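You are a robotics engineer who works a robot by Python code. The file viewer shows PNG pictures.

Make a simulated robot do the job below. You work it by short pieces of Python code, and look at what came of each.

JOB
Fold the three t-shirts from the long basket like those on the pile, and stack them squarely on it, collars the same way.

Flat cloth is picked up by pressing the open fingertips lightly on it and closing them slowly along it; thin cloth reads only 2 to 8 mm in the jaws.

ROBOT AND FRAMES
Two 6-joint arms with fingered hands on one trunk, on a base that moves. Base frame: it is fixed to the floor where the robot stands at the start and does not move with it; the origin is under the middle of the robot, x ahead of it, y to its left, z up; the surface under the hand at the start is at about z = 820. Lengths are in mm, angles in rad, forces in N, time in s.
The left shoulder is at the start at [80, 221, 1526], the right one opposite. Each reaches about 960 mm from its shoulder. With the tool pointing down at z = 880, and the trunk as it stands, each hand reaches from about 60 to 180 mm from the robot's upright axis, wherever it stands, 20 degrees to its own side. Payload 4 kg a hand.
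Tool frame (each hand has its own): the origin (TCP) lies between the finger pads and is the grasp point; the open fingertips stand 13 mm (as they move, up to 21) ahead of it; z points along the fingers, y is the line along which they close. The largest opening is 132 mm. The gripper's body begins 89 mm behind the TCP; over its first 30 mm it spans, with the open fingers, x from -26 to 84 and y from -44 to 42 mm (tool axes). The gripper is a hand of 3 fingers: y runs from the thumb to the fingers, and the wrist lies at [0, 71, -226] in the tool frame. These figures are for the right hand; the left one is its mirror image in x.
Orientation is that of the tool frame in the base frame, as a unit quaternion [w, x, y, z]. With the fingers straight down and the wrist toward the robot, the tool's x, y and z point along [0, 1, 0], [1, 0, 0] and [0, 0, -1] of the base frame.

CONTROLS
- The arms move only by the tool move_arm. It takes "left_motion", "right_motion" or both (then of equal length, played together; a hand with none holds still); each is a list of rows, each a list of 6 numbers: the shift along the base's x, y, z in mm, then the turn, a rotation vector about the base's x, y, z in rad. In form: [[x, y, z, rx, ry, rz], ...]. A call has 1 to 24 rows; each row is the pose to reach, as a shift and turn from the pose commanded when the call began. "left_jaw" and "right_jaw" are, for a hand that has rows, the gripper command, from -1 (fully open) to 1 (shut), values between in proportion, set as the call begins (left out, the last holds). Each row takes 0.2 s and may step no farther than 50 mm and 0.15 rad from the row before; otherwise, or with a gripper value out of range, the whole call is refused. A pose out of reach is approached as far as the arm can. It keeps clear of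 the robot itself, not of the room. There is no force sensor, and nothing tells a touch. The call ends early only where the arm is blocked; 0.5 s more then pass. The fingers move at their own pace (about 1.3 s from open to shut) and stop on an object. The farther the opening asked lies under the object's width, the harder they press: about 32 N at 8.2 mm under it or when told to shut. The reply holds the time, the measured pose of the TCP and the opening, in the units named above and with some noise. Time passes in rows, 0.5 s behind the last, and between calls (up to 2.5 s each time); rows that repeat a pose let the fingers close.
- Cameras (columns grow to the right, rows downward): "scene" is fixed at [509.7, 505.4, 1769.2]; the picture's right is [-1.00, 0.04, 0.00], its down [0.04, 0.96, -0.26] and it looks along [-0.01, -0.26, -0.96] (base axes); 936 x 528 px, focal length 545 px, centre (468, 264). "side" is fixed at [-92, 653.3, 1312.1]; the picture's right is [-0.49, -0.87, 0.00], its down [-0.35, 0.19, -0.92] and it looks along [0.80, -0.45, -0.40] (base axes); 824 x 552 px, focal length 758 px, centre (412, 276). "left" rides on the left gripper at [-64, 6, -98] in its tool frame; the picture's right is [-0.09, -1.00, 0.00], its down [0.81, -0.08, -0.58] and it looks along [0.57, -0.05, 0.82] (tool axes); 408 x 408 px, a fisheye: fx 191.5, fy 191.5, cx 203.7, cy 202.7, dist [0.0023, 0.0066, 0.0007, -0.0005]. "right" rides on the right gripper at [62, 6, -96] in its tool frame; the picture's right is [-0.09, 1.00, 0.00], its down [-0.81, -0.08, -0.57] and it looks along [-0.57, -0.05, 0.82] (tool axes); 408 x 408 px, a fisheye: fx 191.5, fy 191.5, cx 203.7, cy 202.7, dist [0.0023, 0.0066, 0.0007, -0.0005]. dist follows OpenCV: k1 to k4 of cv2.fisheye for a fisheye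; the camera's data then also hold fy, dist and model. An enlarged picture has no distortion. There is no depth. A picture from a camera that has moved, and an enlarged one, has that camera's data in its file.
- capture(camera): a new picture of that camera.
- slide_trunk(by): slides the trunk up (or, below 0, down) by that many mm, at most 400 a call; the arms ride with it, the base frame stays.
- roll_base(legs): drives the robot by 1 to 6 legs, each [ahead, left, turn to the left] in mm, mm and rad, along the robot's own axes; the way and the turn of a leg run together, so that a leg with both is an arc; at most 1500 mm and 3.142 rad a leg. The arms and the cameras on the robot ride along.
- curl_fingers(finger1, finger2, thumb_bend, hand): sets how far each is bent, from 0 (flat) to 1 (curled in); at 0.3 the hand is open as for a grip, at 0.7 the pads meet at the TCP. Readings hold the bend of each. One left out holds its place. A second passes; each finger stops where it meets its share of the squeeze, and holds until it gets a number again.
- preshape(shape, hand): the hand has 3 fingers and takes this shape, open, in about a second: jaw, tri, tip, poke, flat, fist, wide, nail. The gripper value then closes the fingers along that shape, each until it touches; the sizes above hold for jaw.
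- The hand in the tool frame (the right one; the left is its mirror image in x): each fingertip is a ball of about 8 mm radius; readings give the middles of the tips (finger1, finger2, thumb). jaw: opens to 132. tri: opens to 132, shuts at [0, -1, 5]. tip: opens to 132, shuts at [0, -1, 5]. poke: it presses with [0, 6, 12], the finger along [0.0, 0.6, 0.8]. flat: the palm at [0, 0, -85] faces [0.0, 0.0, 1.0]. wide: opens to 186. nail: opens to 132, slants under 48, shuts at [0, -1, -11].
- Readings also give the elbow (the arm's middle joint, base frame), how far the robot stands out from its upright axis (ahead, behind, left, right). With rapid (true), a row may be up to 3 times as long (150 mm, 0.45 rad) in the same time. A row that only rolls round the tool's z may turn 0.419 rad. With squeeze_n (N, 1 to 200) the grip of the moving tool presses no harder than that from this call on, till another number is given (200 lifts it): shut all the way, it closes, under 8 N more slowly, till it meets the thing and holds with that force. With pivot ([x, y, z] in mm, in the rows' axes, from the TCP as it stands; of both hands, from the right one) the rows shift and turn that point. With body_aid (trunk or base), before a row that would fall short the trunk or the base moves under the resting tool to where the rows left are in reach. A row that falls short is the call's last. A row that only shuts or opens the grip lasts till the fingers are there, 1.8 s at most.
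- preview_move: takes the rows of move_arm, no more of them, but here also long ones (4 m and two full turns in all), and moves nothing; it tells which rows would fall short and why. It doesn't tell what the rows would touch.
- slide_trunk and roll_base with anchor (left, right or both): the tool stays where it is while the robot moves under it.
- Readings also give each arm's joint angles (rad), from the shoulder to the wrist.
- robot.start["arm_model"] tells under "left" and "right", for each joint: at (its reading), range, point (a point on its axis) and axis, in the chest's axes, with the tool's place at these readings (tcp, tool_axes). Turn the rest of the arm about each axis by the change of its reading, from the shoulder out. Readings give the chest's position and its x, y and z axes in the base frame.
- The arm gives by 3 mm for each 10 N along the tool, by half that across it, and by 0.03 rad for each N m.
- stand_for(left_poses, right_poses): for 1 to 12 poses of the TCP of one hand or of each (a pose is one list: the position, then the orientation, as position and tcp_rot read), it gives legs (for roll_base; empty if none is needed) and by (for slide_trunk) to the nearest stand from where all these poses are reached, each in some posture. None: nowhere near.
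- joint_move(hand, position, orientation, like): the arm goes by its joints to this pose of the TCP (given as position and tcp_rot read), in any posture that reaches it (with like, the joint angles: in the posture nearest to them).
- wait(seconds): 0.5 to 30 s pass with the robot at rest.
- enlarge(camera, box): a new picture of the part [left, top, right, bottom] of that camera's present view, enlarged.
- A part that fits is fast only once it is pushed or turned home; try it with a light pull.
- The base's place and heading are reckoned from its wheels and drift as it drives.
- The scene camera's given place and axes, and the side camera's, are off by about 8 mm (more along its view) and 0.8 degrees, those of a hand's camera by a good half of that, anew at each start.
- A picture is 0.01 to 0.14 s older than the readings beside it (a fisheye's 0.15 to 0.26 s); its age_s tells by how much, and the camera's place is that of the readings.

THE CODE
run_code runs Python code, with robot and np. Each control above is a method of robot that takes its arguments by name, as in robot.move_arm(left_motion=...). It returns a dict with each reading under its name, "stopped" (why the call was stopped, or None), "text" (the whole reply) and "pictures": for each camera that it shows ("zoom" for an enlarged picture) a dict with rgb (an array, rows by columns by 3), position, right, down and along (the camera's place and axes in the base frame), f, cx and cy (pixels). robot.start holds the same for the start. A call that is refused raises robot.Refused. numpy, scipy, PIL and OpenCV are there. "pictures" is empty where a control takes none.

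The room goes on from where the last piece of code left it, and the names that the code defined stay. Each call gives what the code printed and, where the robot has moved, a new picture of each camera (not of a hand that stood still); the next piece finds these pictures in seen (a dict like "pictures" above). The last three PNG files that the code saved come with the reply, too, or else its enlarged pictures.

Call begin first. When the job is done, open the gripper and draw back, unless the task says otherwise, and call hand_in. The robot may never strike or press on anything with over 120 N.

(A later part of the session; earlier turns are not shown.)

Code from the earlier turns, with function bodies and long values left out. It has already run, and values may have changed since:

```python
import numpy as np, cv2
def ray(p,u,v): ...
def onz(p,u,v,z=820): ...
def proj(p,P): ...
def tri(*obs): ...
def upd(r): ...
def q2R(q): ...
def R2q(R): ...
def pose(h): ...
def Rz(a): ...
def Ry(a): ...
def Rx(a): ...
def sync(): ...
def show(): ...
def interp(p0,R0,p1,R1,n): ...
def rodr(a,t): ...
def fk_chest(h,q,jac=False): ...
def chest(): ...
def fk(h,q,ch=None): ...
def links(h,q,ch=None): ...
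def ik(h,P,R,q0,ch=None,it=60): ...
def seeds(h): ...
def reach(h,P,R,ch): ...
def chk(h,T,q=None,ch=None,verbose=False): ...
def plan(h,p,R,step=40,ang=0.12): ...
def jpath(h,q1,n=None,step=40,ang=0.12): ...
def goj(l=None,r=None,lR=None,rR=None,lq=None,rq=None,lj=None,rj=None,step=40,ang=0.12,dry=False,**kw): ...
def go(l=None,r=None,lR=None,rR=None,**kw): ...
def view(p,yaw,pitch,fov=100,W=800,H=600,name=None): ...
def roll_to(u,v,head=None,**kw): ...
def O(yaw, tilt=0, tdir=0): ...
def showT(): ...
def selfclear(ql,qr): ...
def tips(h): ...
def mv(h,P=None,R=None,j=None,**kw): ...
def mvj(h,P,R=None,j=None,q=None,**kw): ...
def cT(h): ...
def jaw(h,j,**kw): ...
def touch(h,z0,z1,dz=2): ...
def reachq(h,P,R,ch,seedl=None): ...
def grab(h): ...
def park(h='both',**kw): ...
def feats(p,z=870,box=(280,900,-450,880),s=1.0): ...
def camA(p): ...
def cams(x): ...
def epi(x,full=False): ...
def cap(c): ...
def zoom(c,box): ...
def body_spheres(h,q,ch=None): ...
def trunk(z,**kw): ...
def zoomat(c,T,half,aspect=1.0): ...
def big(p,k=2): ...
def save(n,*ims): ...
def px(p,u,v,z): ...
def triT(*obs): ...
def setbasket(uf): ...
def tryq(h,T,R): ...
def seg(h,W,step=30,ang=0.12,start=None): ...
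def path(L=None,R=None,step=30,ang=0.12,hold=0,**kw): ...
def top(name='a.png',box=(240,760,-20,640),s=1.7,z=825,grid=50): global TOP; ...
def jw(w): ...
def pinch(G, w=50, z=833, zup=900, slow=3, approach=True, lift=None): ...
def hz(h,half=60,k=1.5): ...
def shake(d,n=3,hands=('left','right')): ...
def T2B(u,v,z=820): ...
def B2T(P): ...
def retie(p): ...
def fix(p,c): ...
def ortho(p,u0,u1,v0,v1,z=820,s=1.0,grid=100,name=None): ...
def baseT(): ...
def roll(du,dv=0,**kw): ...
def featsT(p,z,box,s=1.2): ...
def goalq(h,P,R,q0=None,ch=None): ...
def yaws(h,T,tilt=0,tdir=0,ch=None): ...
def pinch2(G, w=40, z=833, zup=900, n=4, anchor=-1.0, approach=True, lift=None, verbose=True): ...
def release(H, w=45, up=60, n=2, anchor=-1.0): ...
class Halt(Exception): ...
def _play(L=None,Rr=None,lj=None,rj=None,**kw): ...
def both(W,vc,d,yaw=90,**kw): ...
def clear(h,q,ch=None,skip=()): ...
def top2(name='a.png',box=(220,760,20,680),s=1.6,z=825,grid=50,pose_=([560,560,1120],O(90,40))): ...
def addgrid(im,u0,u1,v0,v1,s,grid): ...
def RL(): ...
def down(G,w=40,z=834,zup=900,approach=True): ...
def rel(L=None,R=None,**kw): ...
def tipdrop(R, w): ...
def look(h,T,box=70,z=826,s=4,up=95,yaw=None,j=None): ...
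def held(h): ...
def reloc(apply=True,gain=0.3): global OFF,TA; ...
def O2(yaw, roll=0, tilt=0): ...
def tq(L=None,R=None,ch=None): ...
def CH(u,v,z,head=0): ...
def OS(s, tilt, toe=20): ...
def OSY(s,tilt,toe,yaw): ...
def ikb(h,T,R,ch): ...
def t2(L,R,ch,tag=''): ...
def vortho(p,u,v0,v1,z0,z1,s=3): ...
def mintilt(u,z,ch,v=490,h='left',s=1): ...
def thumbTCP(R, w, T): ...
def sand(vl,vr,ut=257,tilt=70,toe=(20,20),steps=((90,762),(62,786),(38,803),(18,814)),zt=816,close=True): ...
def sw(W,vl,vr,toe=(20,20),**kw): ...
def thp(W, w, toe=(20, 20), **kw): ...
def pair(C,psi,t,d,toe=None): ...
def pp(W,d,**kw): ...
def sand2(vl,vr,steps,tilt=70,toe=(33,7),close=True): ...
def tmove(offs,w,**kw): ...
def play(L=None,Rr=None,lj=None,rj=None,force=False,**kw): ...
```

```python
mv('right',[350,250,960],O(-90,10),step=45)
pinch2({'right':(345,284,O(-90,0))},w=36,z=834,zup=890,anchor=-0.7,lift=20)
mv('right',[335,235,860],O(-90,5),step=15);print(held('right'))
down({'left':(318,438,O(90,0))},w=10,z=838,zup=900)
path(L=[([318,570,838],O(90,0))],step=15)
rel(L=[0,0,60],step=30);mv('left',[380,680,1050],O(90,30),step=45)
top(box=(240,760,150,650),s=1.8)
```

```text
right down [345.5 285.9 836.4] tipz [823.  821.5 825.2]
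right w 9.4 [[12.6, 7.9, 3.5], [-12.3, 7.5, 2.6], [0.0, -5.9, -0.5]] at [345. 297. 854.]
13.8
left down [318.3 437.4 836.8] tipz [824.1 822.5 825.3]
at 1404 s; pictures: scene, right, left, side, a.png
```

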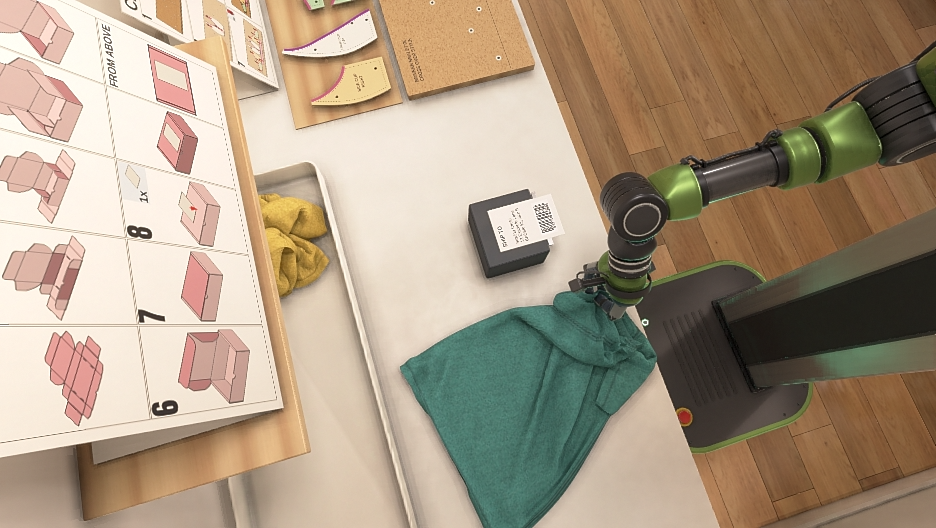

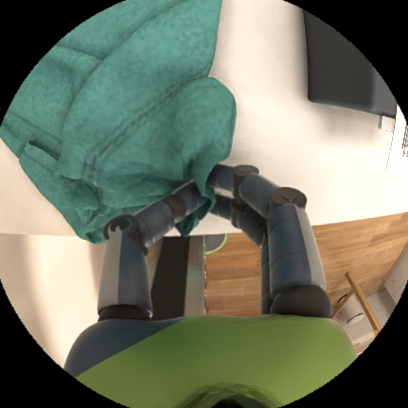

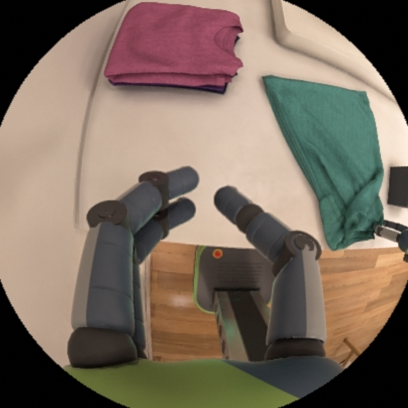

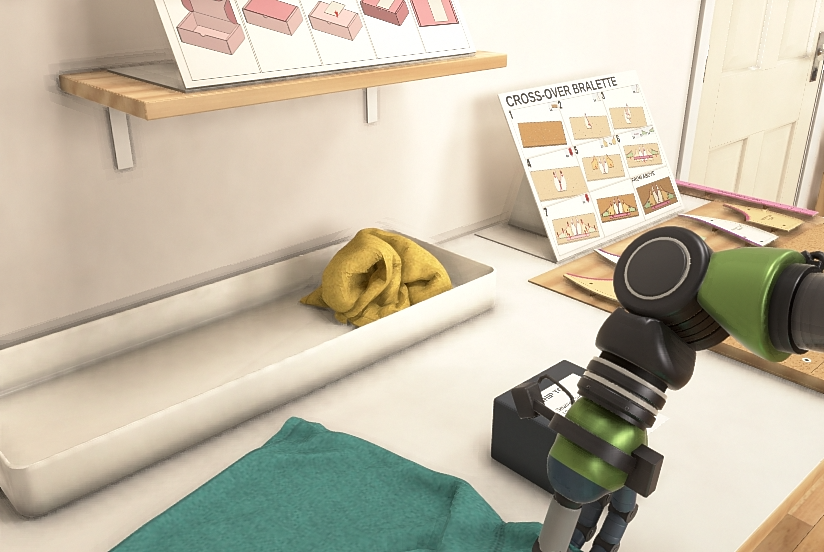

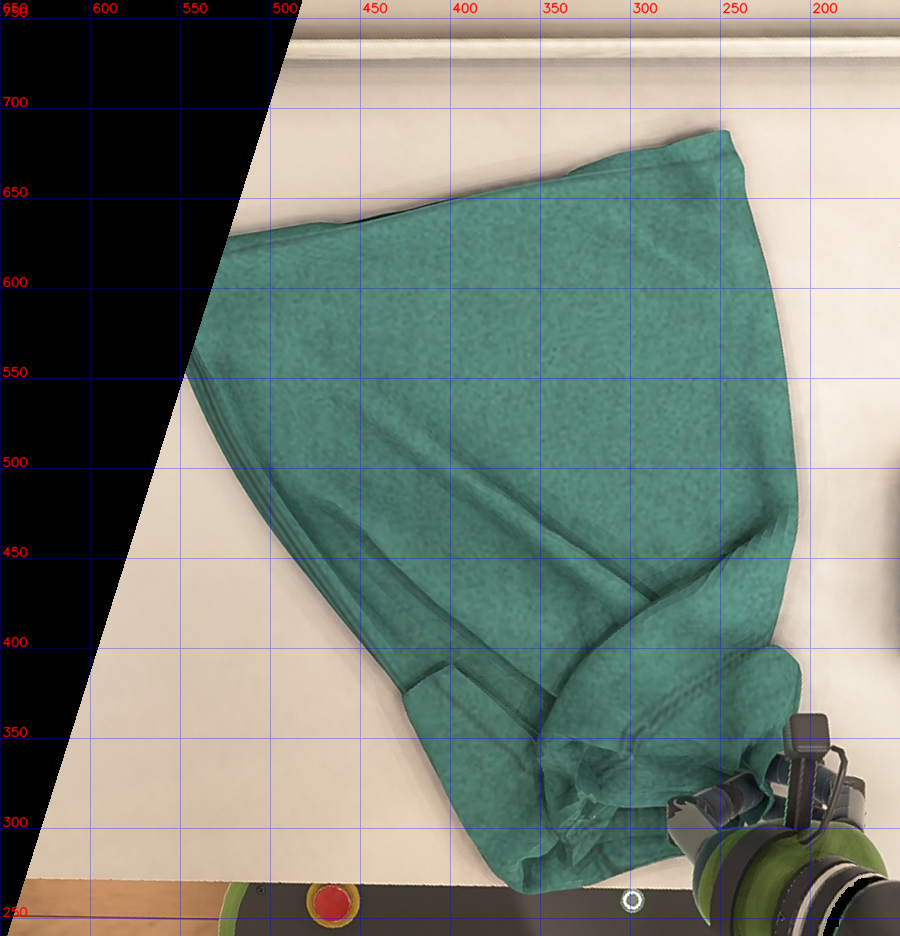

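```python
mv('right',[345,235,885],O2(-90,8,5),step=15)
down({'left':(312,378,O2(90,-6,0))},w=6,z=838,zup=900)
path(L=[([325,440,838],O2(90,-6,0))],step=10)
save('b.png',big(cap('right'),2))
top(box=(240,760,150,650),s=1.8)
```

```text
left down [312.9 377.5 838. ] tipz [824.2 823.8 827.2]
at 1413 s; pictures: scene, right, left, side, b.png, a.png
```

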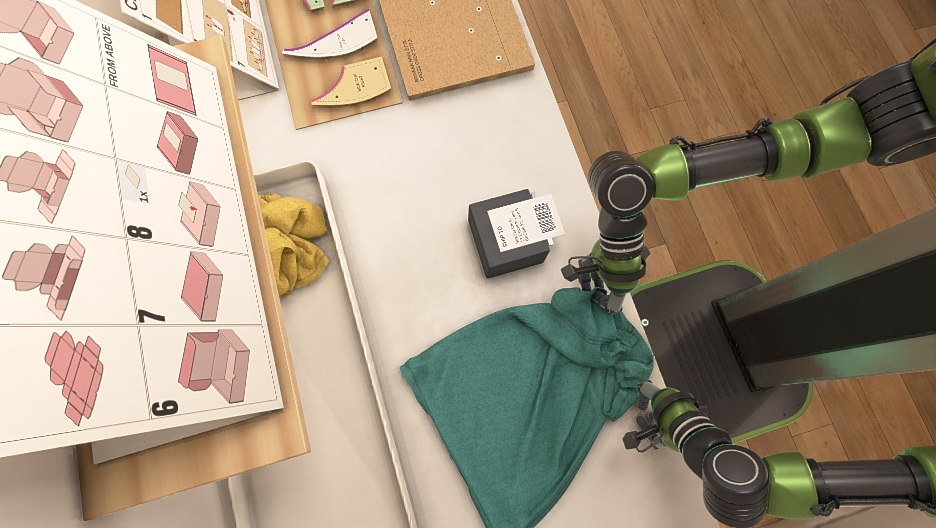

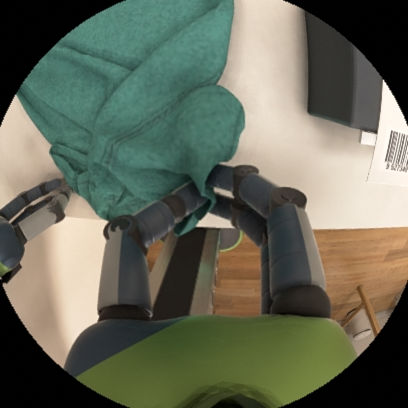

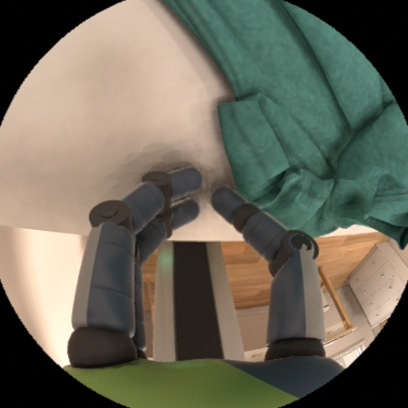

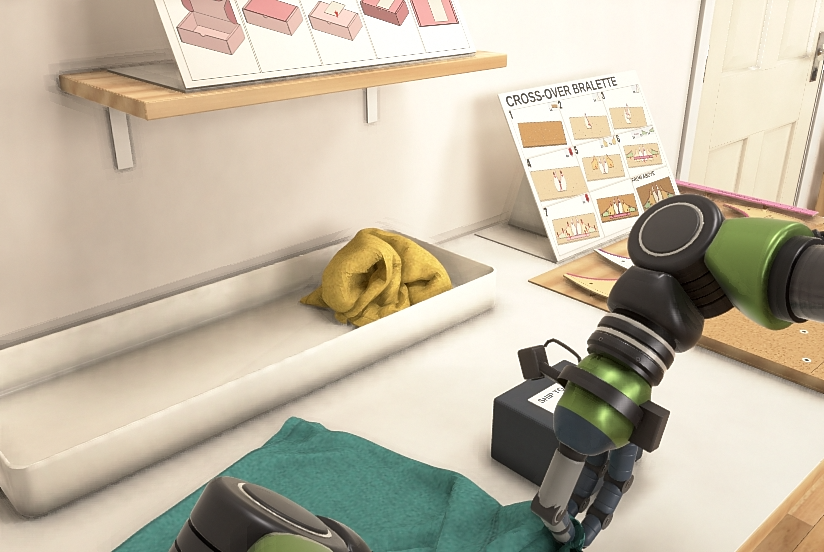

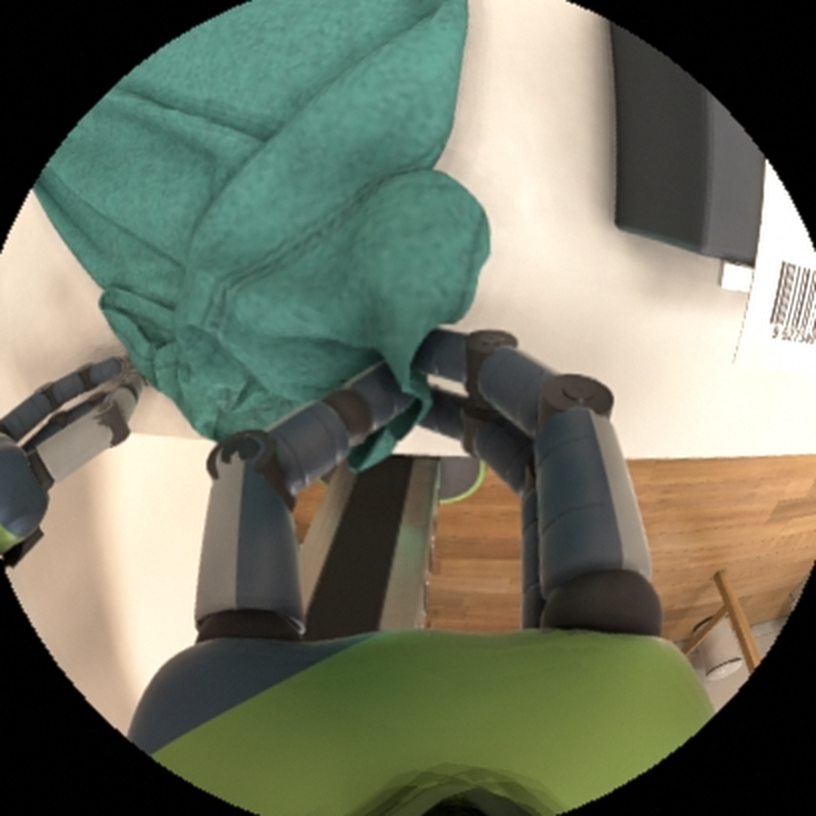

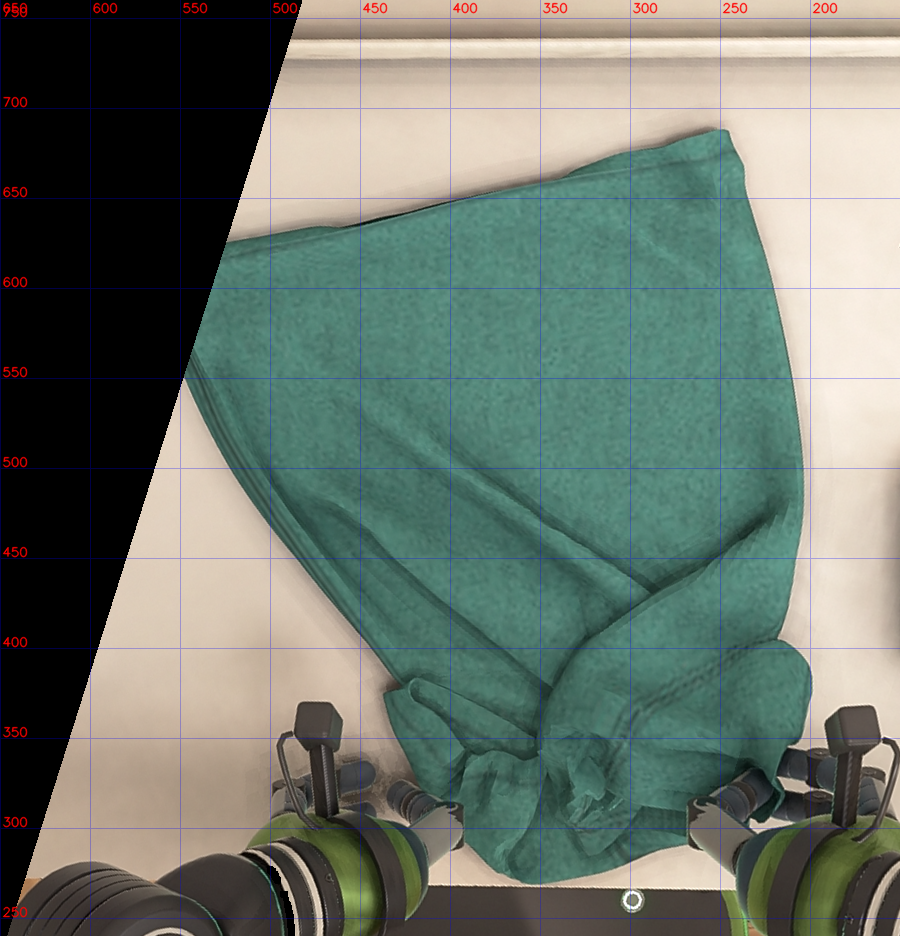

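```python
path(L=[([330,470,900],O(90,10)),([330,560,960],O(90,30))],step=30,lj=jw(60))
path(R=[([400,280,1080],O(-90,40))],step=25,hold=2)
mv('left',[330,560,960],Rz(-40)*O(90,55),step=30);upd(robot.wait(seconds=0.5))
save('a.png',big(zoomat('left',[400,300,980],85),2));save('b.png',zoomat('scene',[400,320,950],110)['rgb']);print(held('right'))
```

```text
12.6
at 1420 s; pictures: scene, right, left, side, a.png, b.png
```

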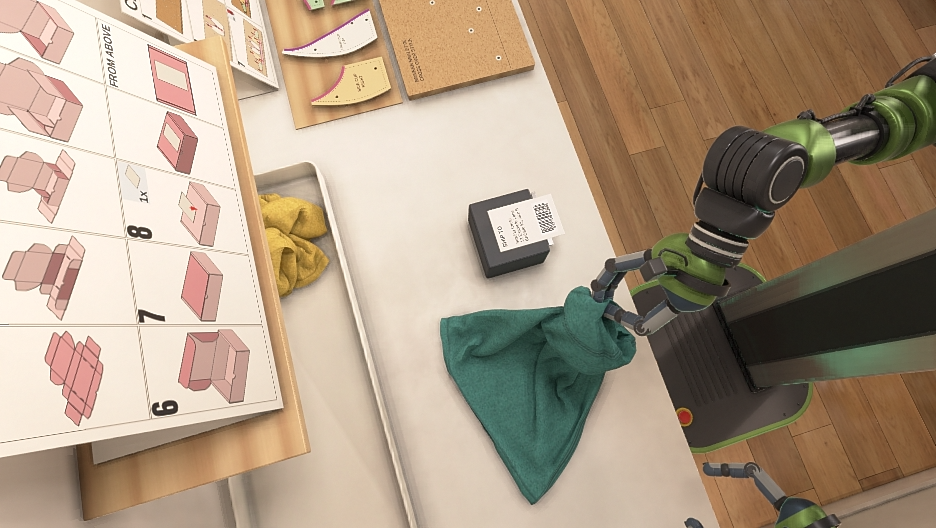

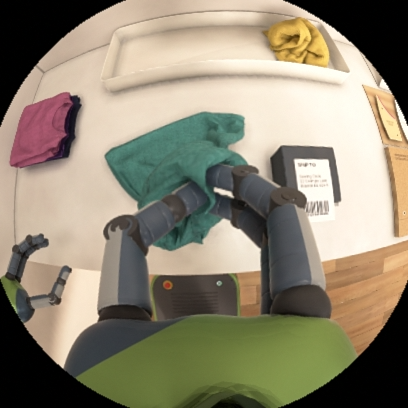

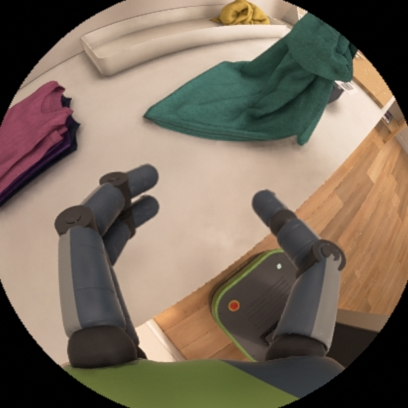

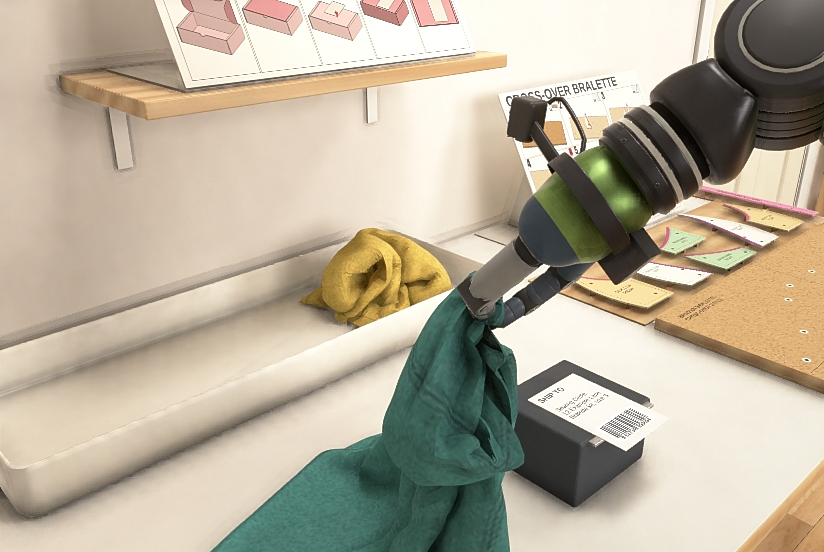

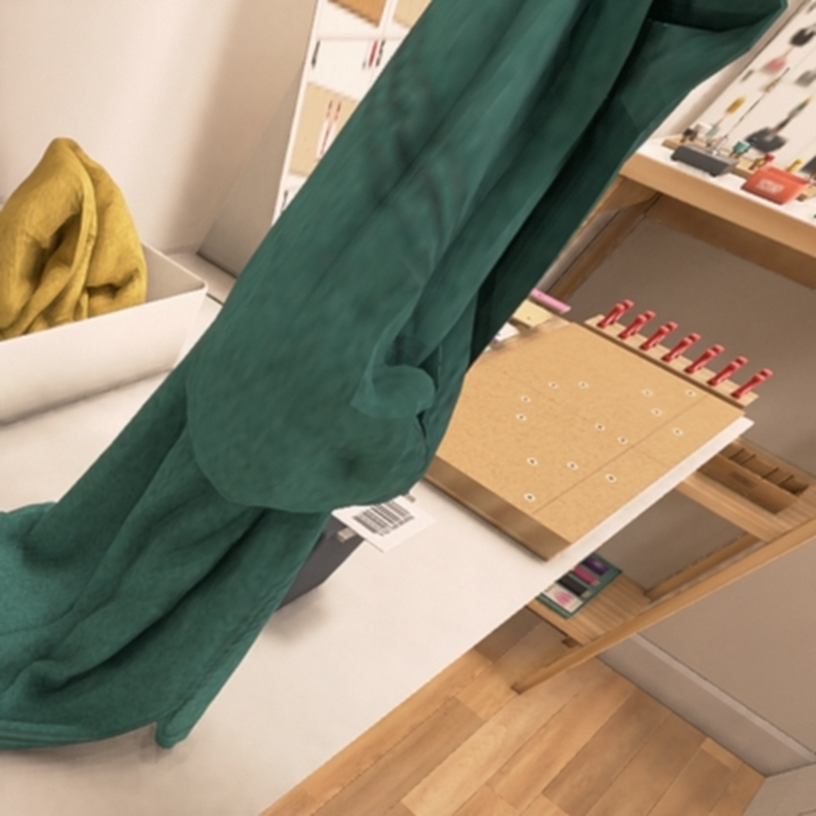

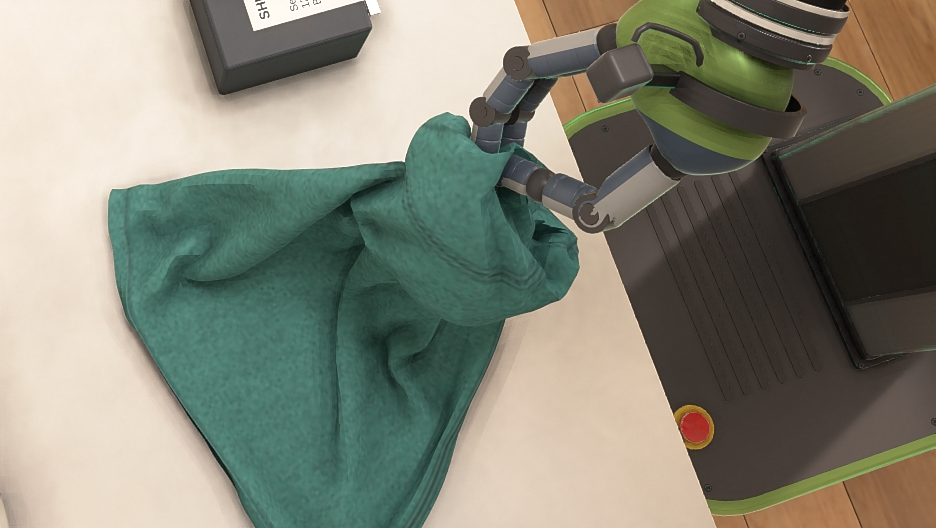

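```python
zA=zoomat('left',[390,350,860],55)
mv('left',[300,470,900],Rz(-40)*O(90,62),step=30);upd(robot.wait(seconds=0.5))
zB=zoomat('left',[390,340,880],85)
save('a.png',big(zA,2));save('b.png',big(zB,2))
```

```text
at 1422 s; pictures: scene, left, side, a.png, b.png
```

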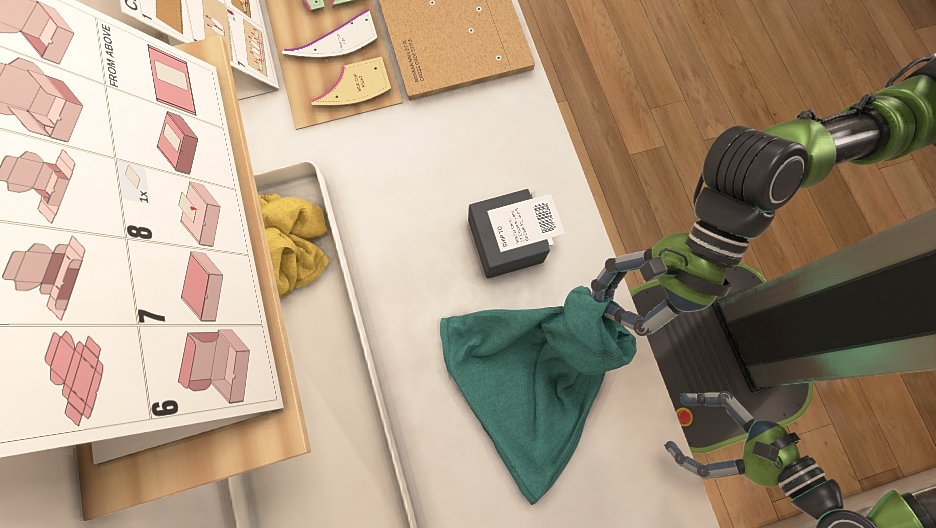

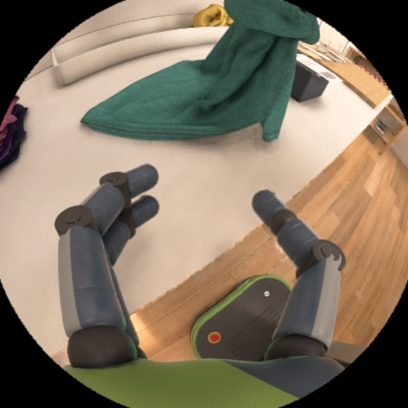

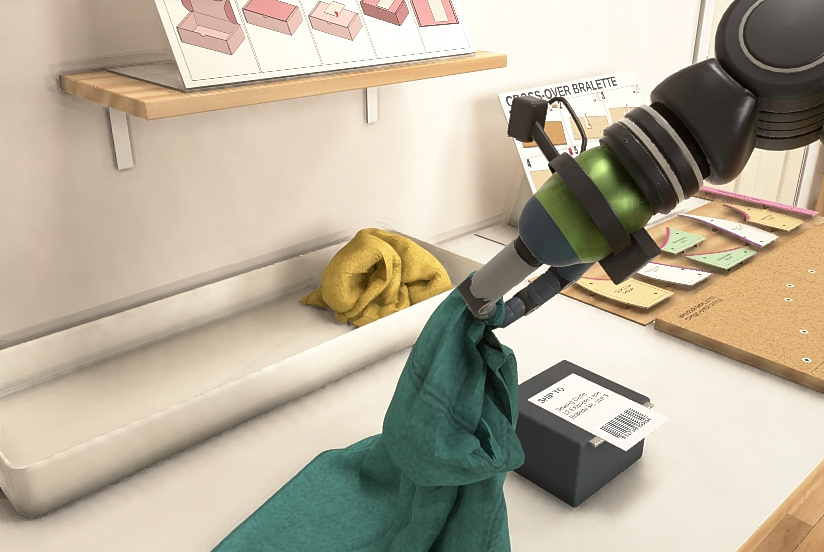

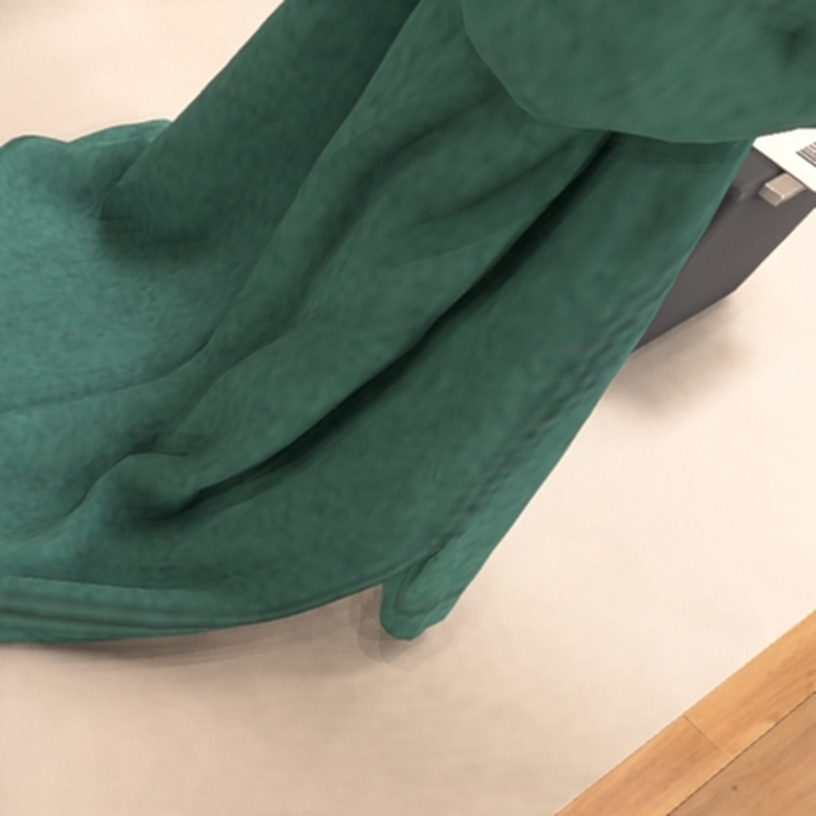

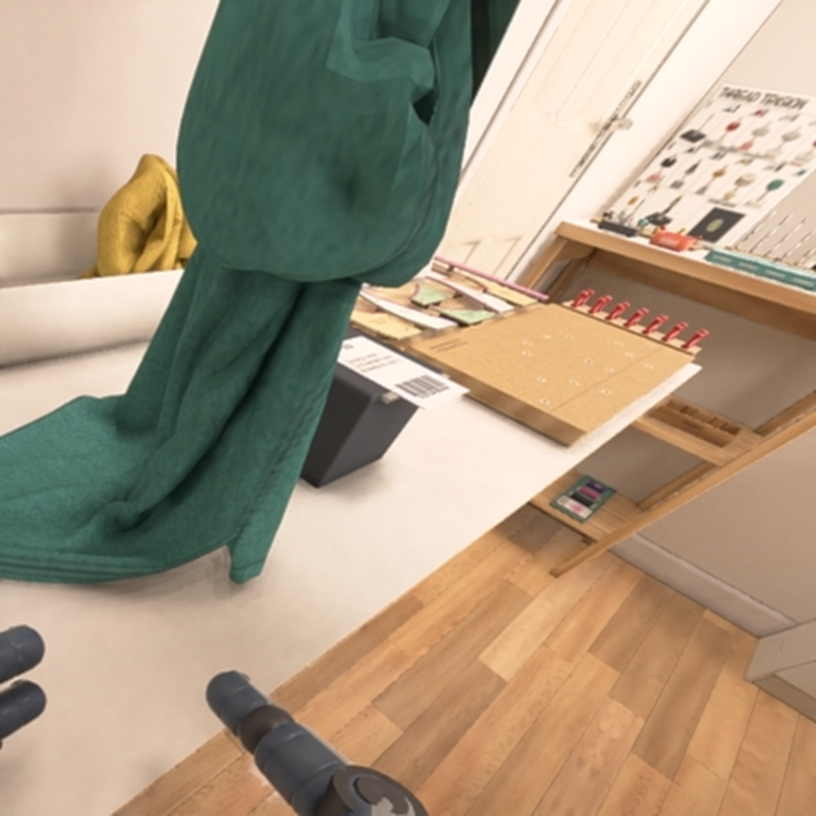

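```python
path(L=[([400,470,920],O2(90,-10,15))],step=30,lj=jw(20))
down({'left':(462,425,O2(90,-8,5))},w=20,z=833,zup=890)
upd(robot.move_arm(right_motion=[[0]*6]*3,right_jaw=1,squeeze_n=2));print(held('right'))
for z in(1110,1140,1170):
    path(R=[([395,275,z],O(-90,40+(z-1080)*0.12))],step=8);print(z,held('right'))
save('a.png',zoomat('side',[400,300,1030],170)['rgb'])
```

```text
left down [463.8 426.4 836.8] tipz [823.2 822.8 827.6]
17.7
1110 17.7
1140 17.7
1170 17.4
at 1434 s; pictures: scene, right, left, side, a.png
```

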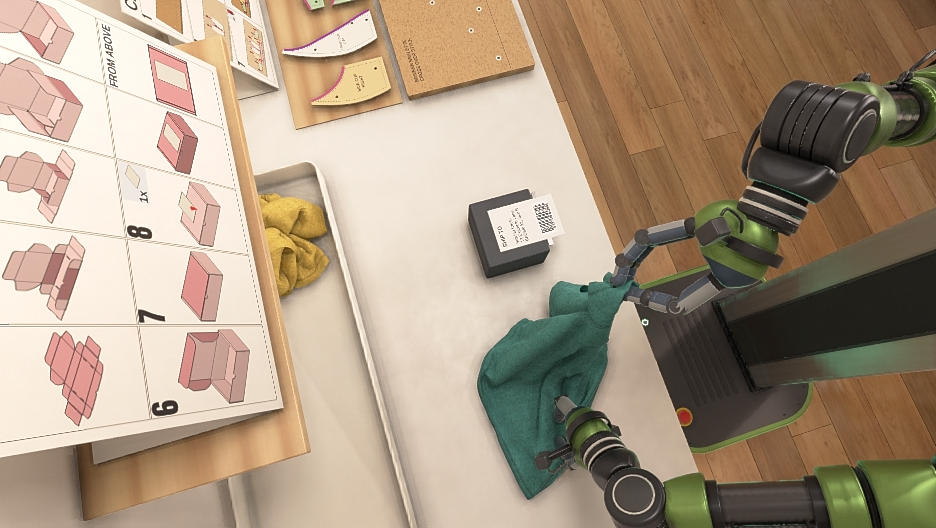

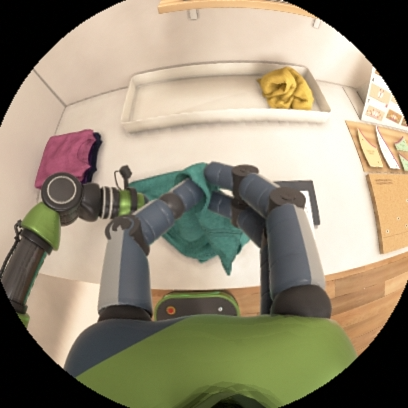

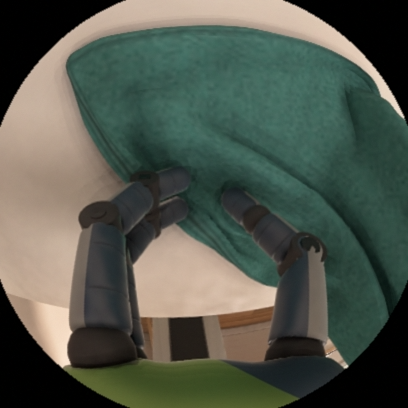

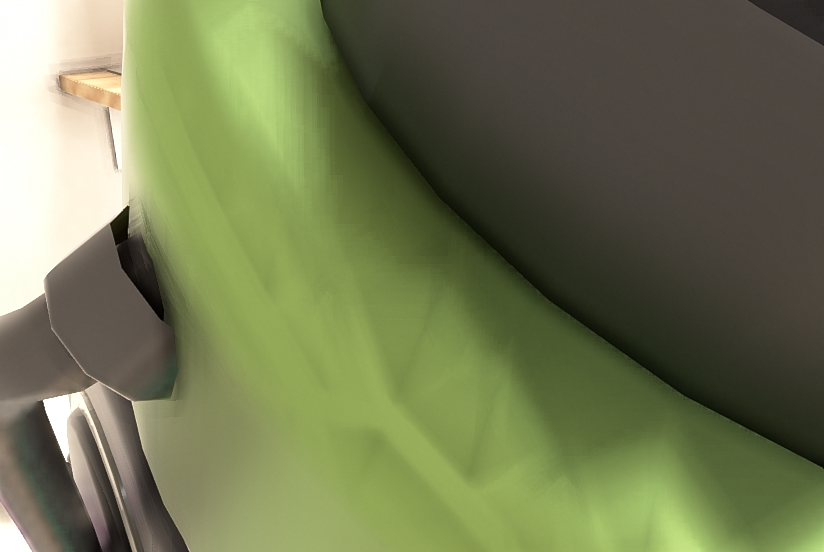

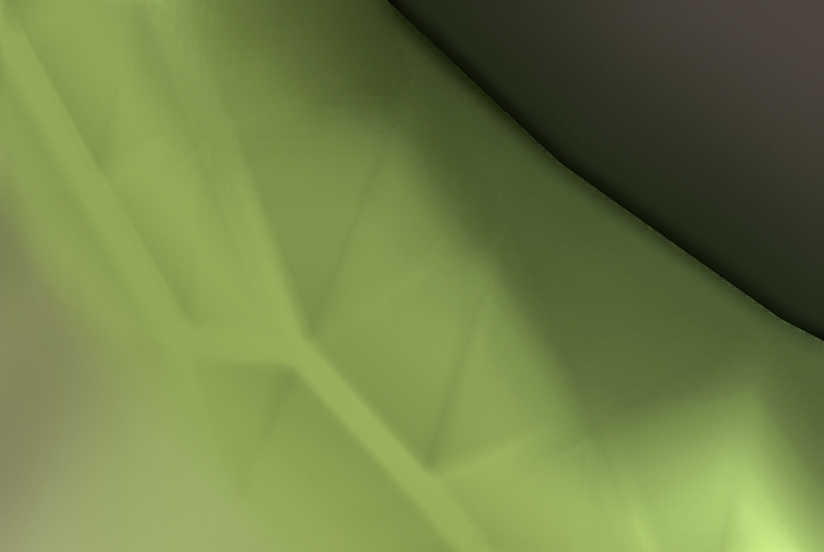

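```python
upd(robot.move_arm(right_motion=[[0]*6]*4,right_jaw=1,squeeze_n=200));print(held('right'))
path(L=[([450,470,900],O2(90,-8,15)),([380,620,960],O(90,35))],step=30)
trunk(1578)
path(R=[([450,330,1300],O(-90,68)),([470,350,1420],O(-90,80))],step=25,hold=2)
shake([0,0,-40],2,hands=('right',));upd(robot.wait(seconds=1.5));print(held('right'))
mv('left',[340,570,960],Rz(-40)*O(90,75),j=jw(50),step=30);upd(robot.wait(seconds=0.5))
zA=zoomat('left',[470,350,980],80)
save('a.png',big(zA,2))
```

```text
12.2
11.9
at 1450 s; pictures: scene, right, left, side, a.png
```

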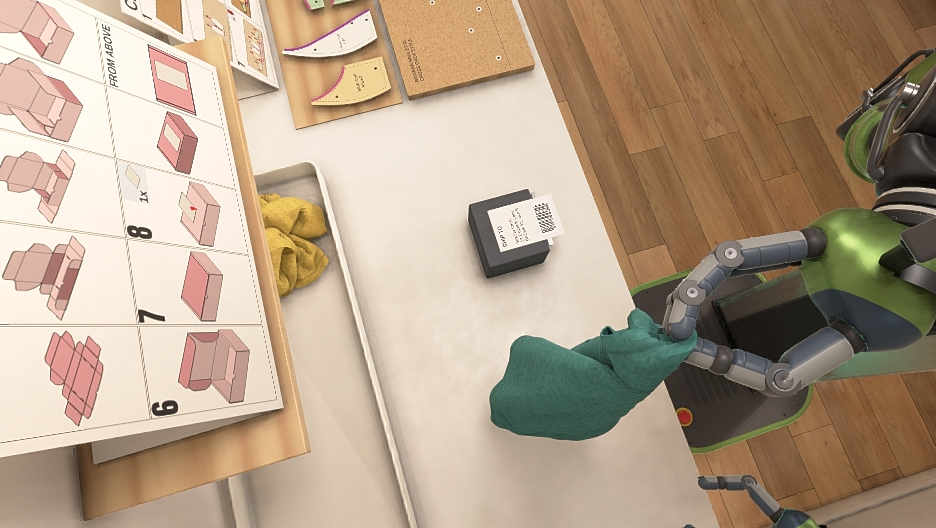

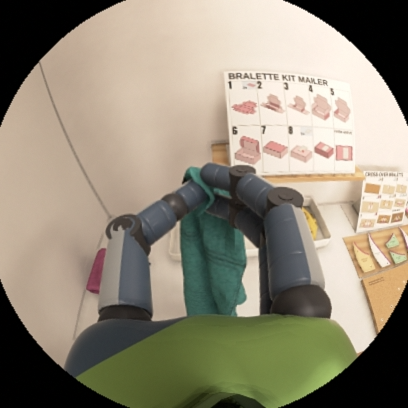

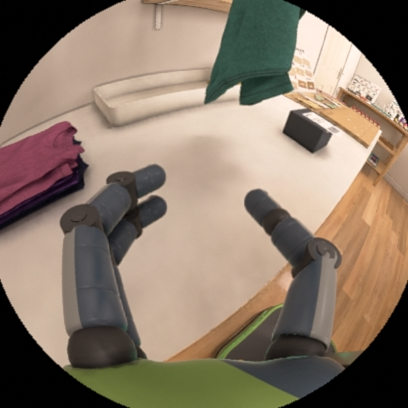

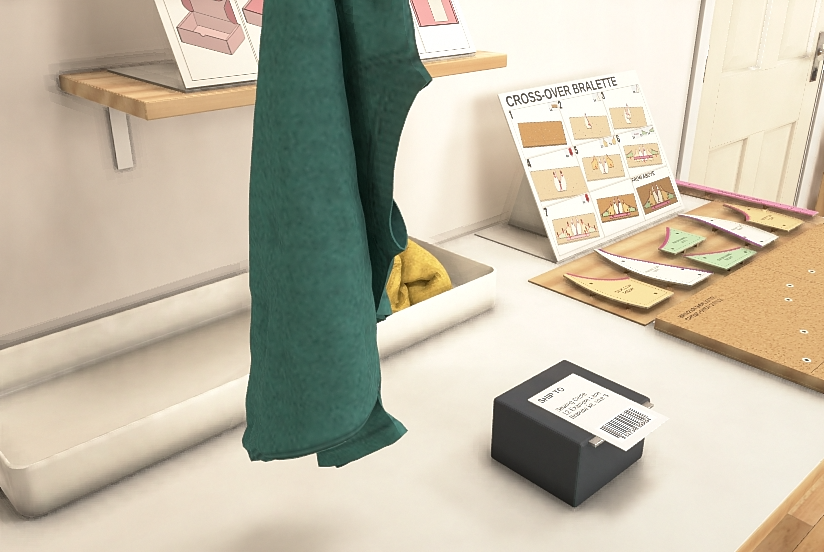

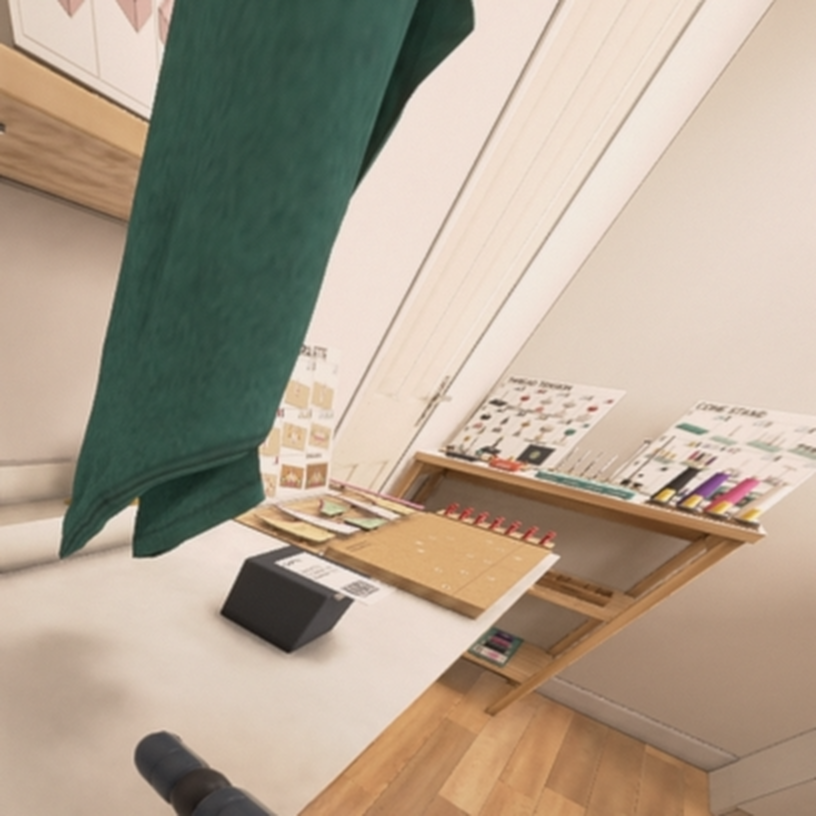

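```python
zs=zoomat('side',[470,350,950],90);save('b.png',zs['rgb']);ps=cap('side')
print('tip',triT((zA,135/2,556/2),(ps,320,465)),'low',triT((zA,262/2,500/2),(ps,406,432)),'hem',triT((zA,62/2,557/2),(ps,246,458)))
mv('left',[290,440,925],Rz(-15)*O(90,80),step=30);upd(robot.wait(seconds=0.7))
zB=zoomat('left',[470,350,960],60);save('a.png',big(zB,2))
```

```text
tip (array([493.8, 362.1, 929.5]), array([3.9, 3.9])) low (array([420.8, 335.9, 986.6]), array([4.6, 4.6])) hem (array([562.9, 387. , 909.5]), array([0.9, 0.9]))
at 1452 s; pictures: scene, left, side, b.png, a.png
```

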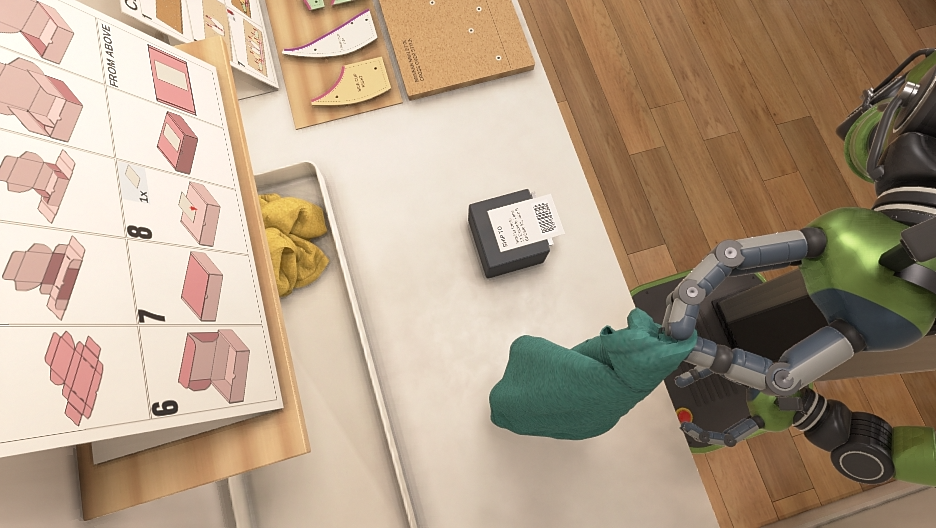

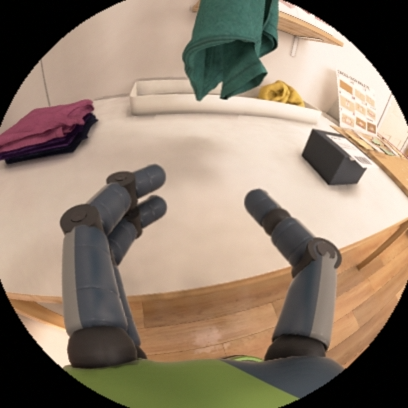

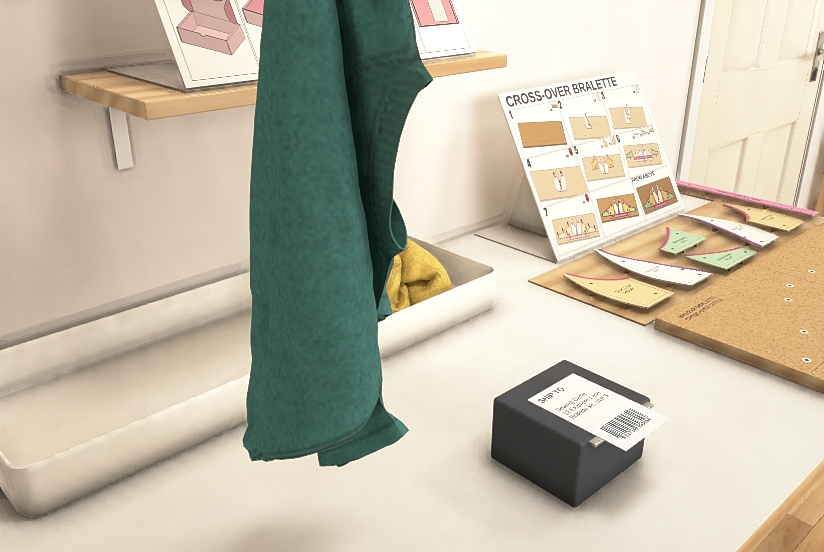

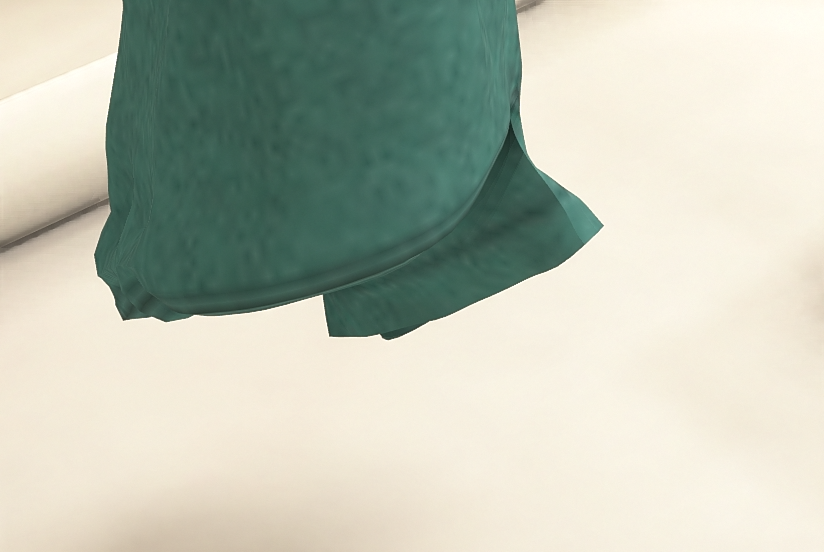

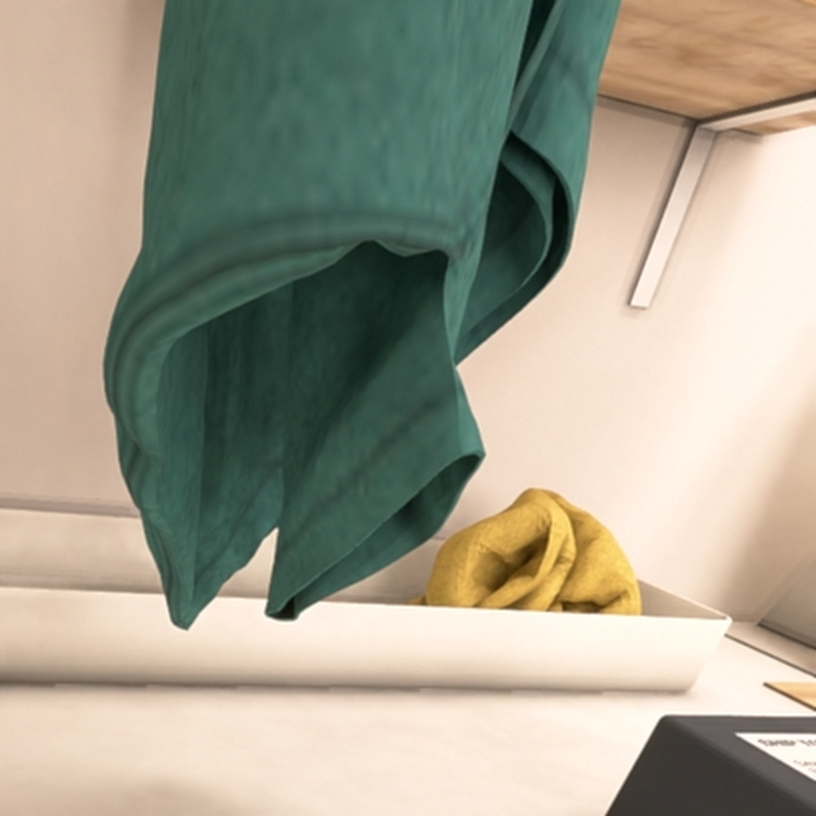

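```python
tip=triT((zA,135/2,556/2),(zB,272/2,616/2),(zs,330,336));low=triT((zA,262/2,500/2),(zB,484/2,455/2),(zs,603,226));print(tip,low)
print(triT((zA,135/2,556/2),(zB,272/2,616/2)),triT((zA,262/2,500/2),(zB,484/2,455/2)))
tip=tip[0];low=low[0];c=(low-tip)/np.linalg.norm(low-tip);tg=tip+18*c+np.array([4,1,14]);print(tg,c)
Rg=Rz(10)*O(90,86);d=np.array([np.cos(.26),np.sin(.26),0])
tq((tg,Rg),None)
path(L=[(tg-d*130+[0,0,-15],Rg),(tg-d*60+[0,0,-12],Rg)],step=25,hold=3,lj=jw(50))
save('a.png',big(cap('left'),2))
```

```text
(array([491.8, 364.6, 930.7]), array([3.9, 0.4, 3.8])) (array([419.4, 337.9, 988.8]), array([4.3, 1.8, 5.8]))
(array([498.4, 361.6, 929.9]), array([0.8, 0.8])) (array([424.7, 336.3, 989.3]), array([0.2, 0.2]))
[482.31 360.62 955.53] [-0.75 -0.28  0.6 ]
  left [482.31 360.62 955.53] e0.000 m0.01 [-0.71, 0.23, 0.0, 0.63, -2.85, -0.67, -1.75] (73, 'box', 'table') self 
Traceback (most recent call last):
  File "code165", line 6, in <module>
    path(L=[(tg-d*130+[0,0,-15],Rg),(tg-d*60+[0,0,-12],Rg)],step=25,hold=3,lj=jw(50))
    ~~~~^^^^^^^^^^^^^^^^^^^^^^^^^^^^^^^^^^^^^^^^^^^^^^^^^^^^^^^^^^^^^^^^^^^^^^^^^^^^^
  File "code34", line 15, in path
    return play(T.get('left'),T.get('right'),**kw)
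  File "code137", line 13, in play
    return _play0(L,Rr,lj,rj,force=force,**kw)
  File "code16", line 27, in play
    if e>0.02 and not force: raise Exception(f'{h} row {i}/{n} infeasible e={e:.3f} q={np.round(q,2)}')
                             ^^^^^^^^^^^^^^^^^^^^^^^^^^^^^^^^^^^^^^^^^^^^^^^^^^^^^^^^^^^^^^^^^^^^^^^^^^
Exception: left row 1/12 infeasible e=0.278 q=[-0.8  -0.28  0.    1.15  2.86 -0.58 -1.46]
at 1452 s; pictures: none, as the robot has not moved
```

```python
showT()
for a in(-20,-10,0,10):
    for t in(65,75,85):
        Rg=Rz(a)*O(90,t);o=[]
        for s in(130,60,0):
            q,e,m=ikb('left',tg-d*s,Rg,None);o.append((np.round(q[4:],1).tolist(),round(e,2)))
        print(a,t,o)
```

```text
left T [289.5, 441.9, 925.8] w 49.0 j [-0.48, -0.39, 0.0, 1.26, 2.36, -0.72, -0.89]
right T [468.3, 350.1, 1421.6] w 3.2 j [-0.35, 0.04, 0.0, 2.48, 0.4, -1.12, 1.45]
baseT [-103.5  398.3] 0.233 chestz 1577.3 t 1452.1
-20 65 [([1.5, -0.4, 0.2], 0.0), ([1.5, -0.6, 0.2], 0.0), ([1.5, -0.7, 0.1], 0.0)]
-20 75 [([2.1, -0.5, -0.5], 0.0), ([1.9, -0.6, -0.4], 0.0), ([1.8, -0.7, -0.3], 0.0)]
-20 85 [([2.5, -0.6, -1.0], 0.0), ([2.2, -0.8, -0.8], 0.0), ([2.1, -0.9, -0.8], 0.0)]
-10 65 [([1.7, -0.1, 0.1], 0.0), ([1.5, -0.3, 0.2], 0.0), ([1.5, -0.4, 0.2], 0.0)]
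-10 75 [([2.9, -0.3, -1.1], 0.0), ([2.3, -0.4, -0.7], 0.0), ([2.1, -0.5, -0.5], 0.0)]
-10 85 [([-0.1, 0.5, 1.7], 0.0), ([2.7, -0.6, -1.1], 0.0), ([2.5, -0.7, -1.0], 0.0)]
0 65 [([1.5, 0.2, 0.4], 0.0), ([1.8, -0.0, 0.0], 0.0), ([1.7, -0.2, 0.1], 0.0)]
0 75 [([0.7, 0.3, 1.1], 0.0), ([0.1, 0.3, 1.7], 0.0), ([2.7, -0.3, -1.0], 0.0)]
0 85 [([0.5, 0.6, 1.2], 0.0), ([0.1, 0.6, 1.6], 0.0), ([-0.2, 0.6, 1.8], 0.0)]
10 65 [([-1.5, -0.4, -2.8], 0.0), ([-1.6, -0.2, -2.7], 0.0), ([-1.9, -0.1, -2.5], 0.0)]
10 75 [([-2.0, -0.5, -2.4], 0.0), ([-2.3, -0.4, -2.2], 0.0), ([-2.7, -0.3, -1.8], 0.0)]
10 85 [([-2.3, -0.7, -2.2], 0.0), ([-2.6, -0.6, -2.0], 0.0), ([-2.8, -0.6, -1.8], 0.0)]
at 1452 s; pictures: none, as the robot has not moved
```

```python
mv('right',[470,350,1430],Rz(-35)*O(-90,80),step=20,ang=0.06);upd(robot.wait(seconds=2.5))
zA=zoomat('left',[470,350,970],60)
Rg=Rz(-20)*O(90,80)
mv('left',[365,385,935],Rg,step=25,hold=3);upd(robot.wait(seconds=0.5))
zB=zoomat('left',[475,350,965],75);zs=zoomat('side',[470,350,960],90)
save('a.png',np.hstack([big(zA,2),big(zB,2)]));save('b.png',zs['rgb'])
```

```text
at 1460 s; pictures: scene, right, left, side, a.png, b.png
```

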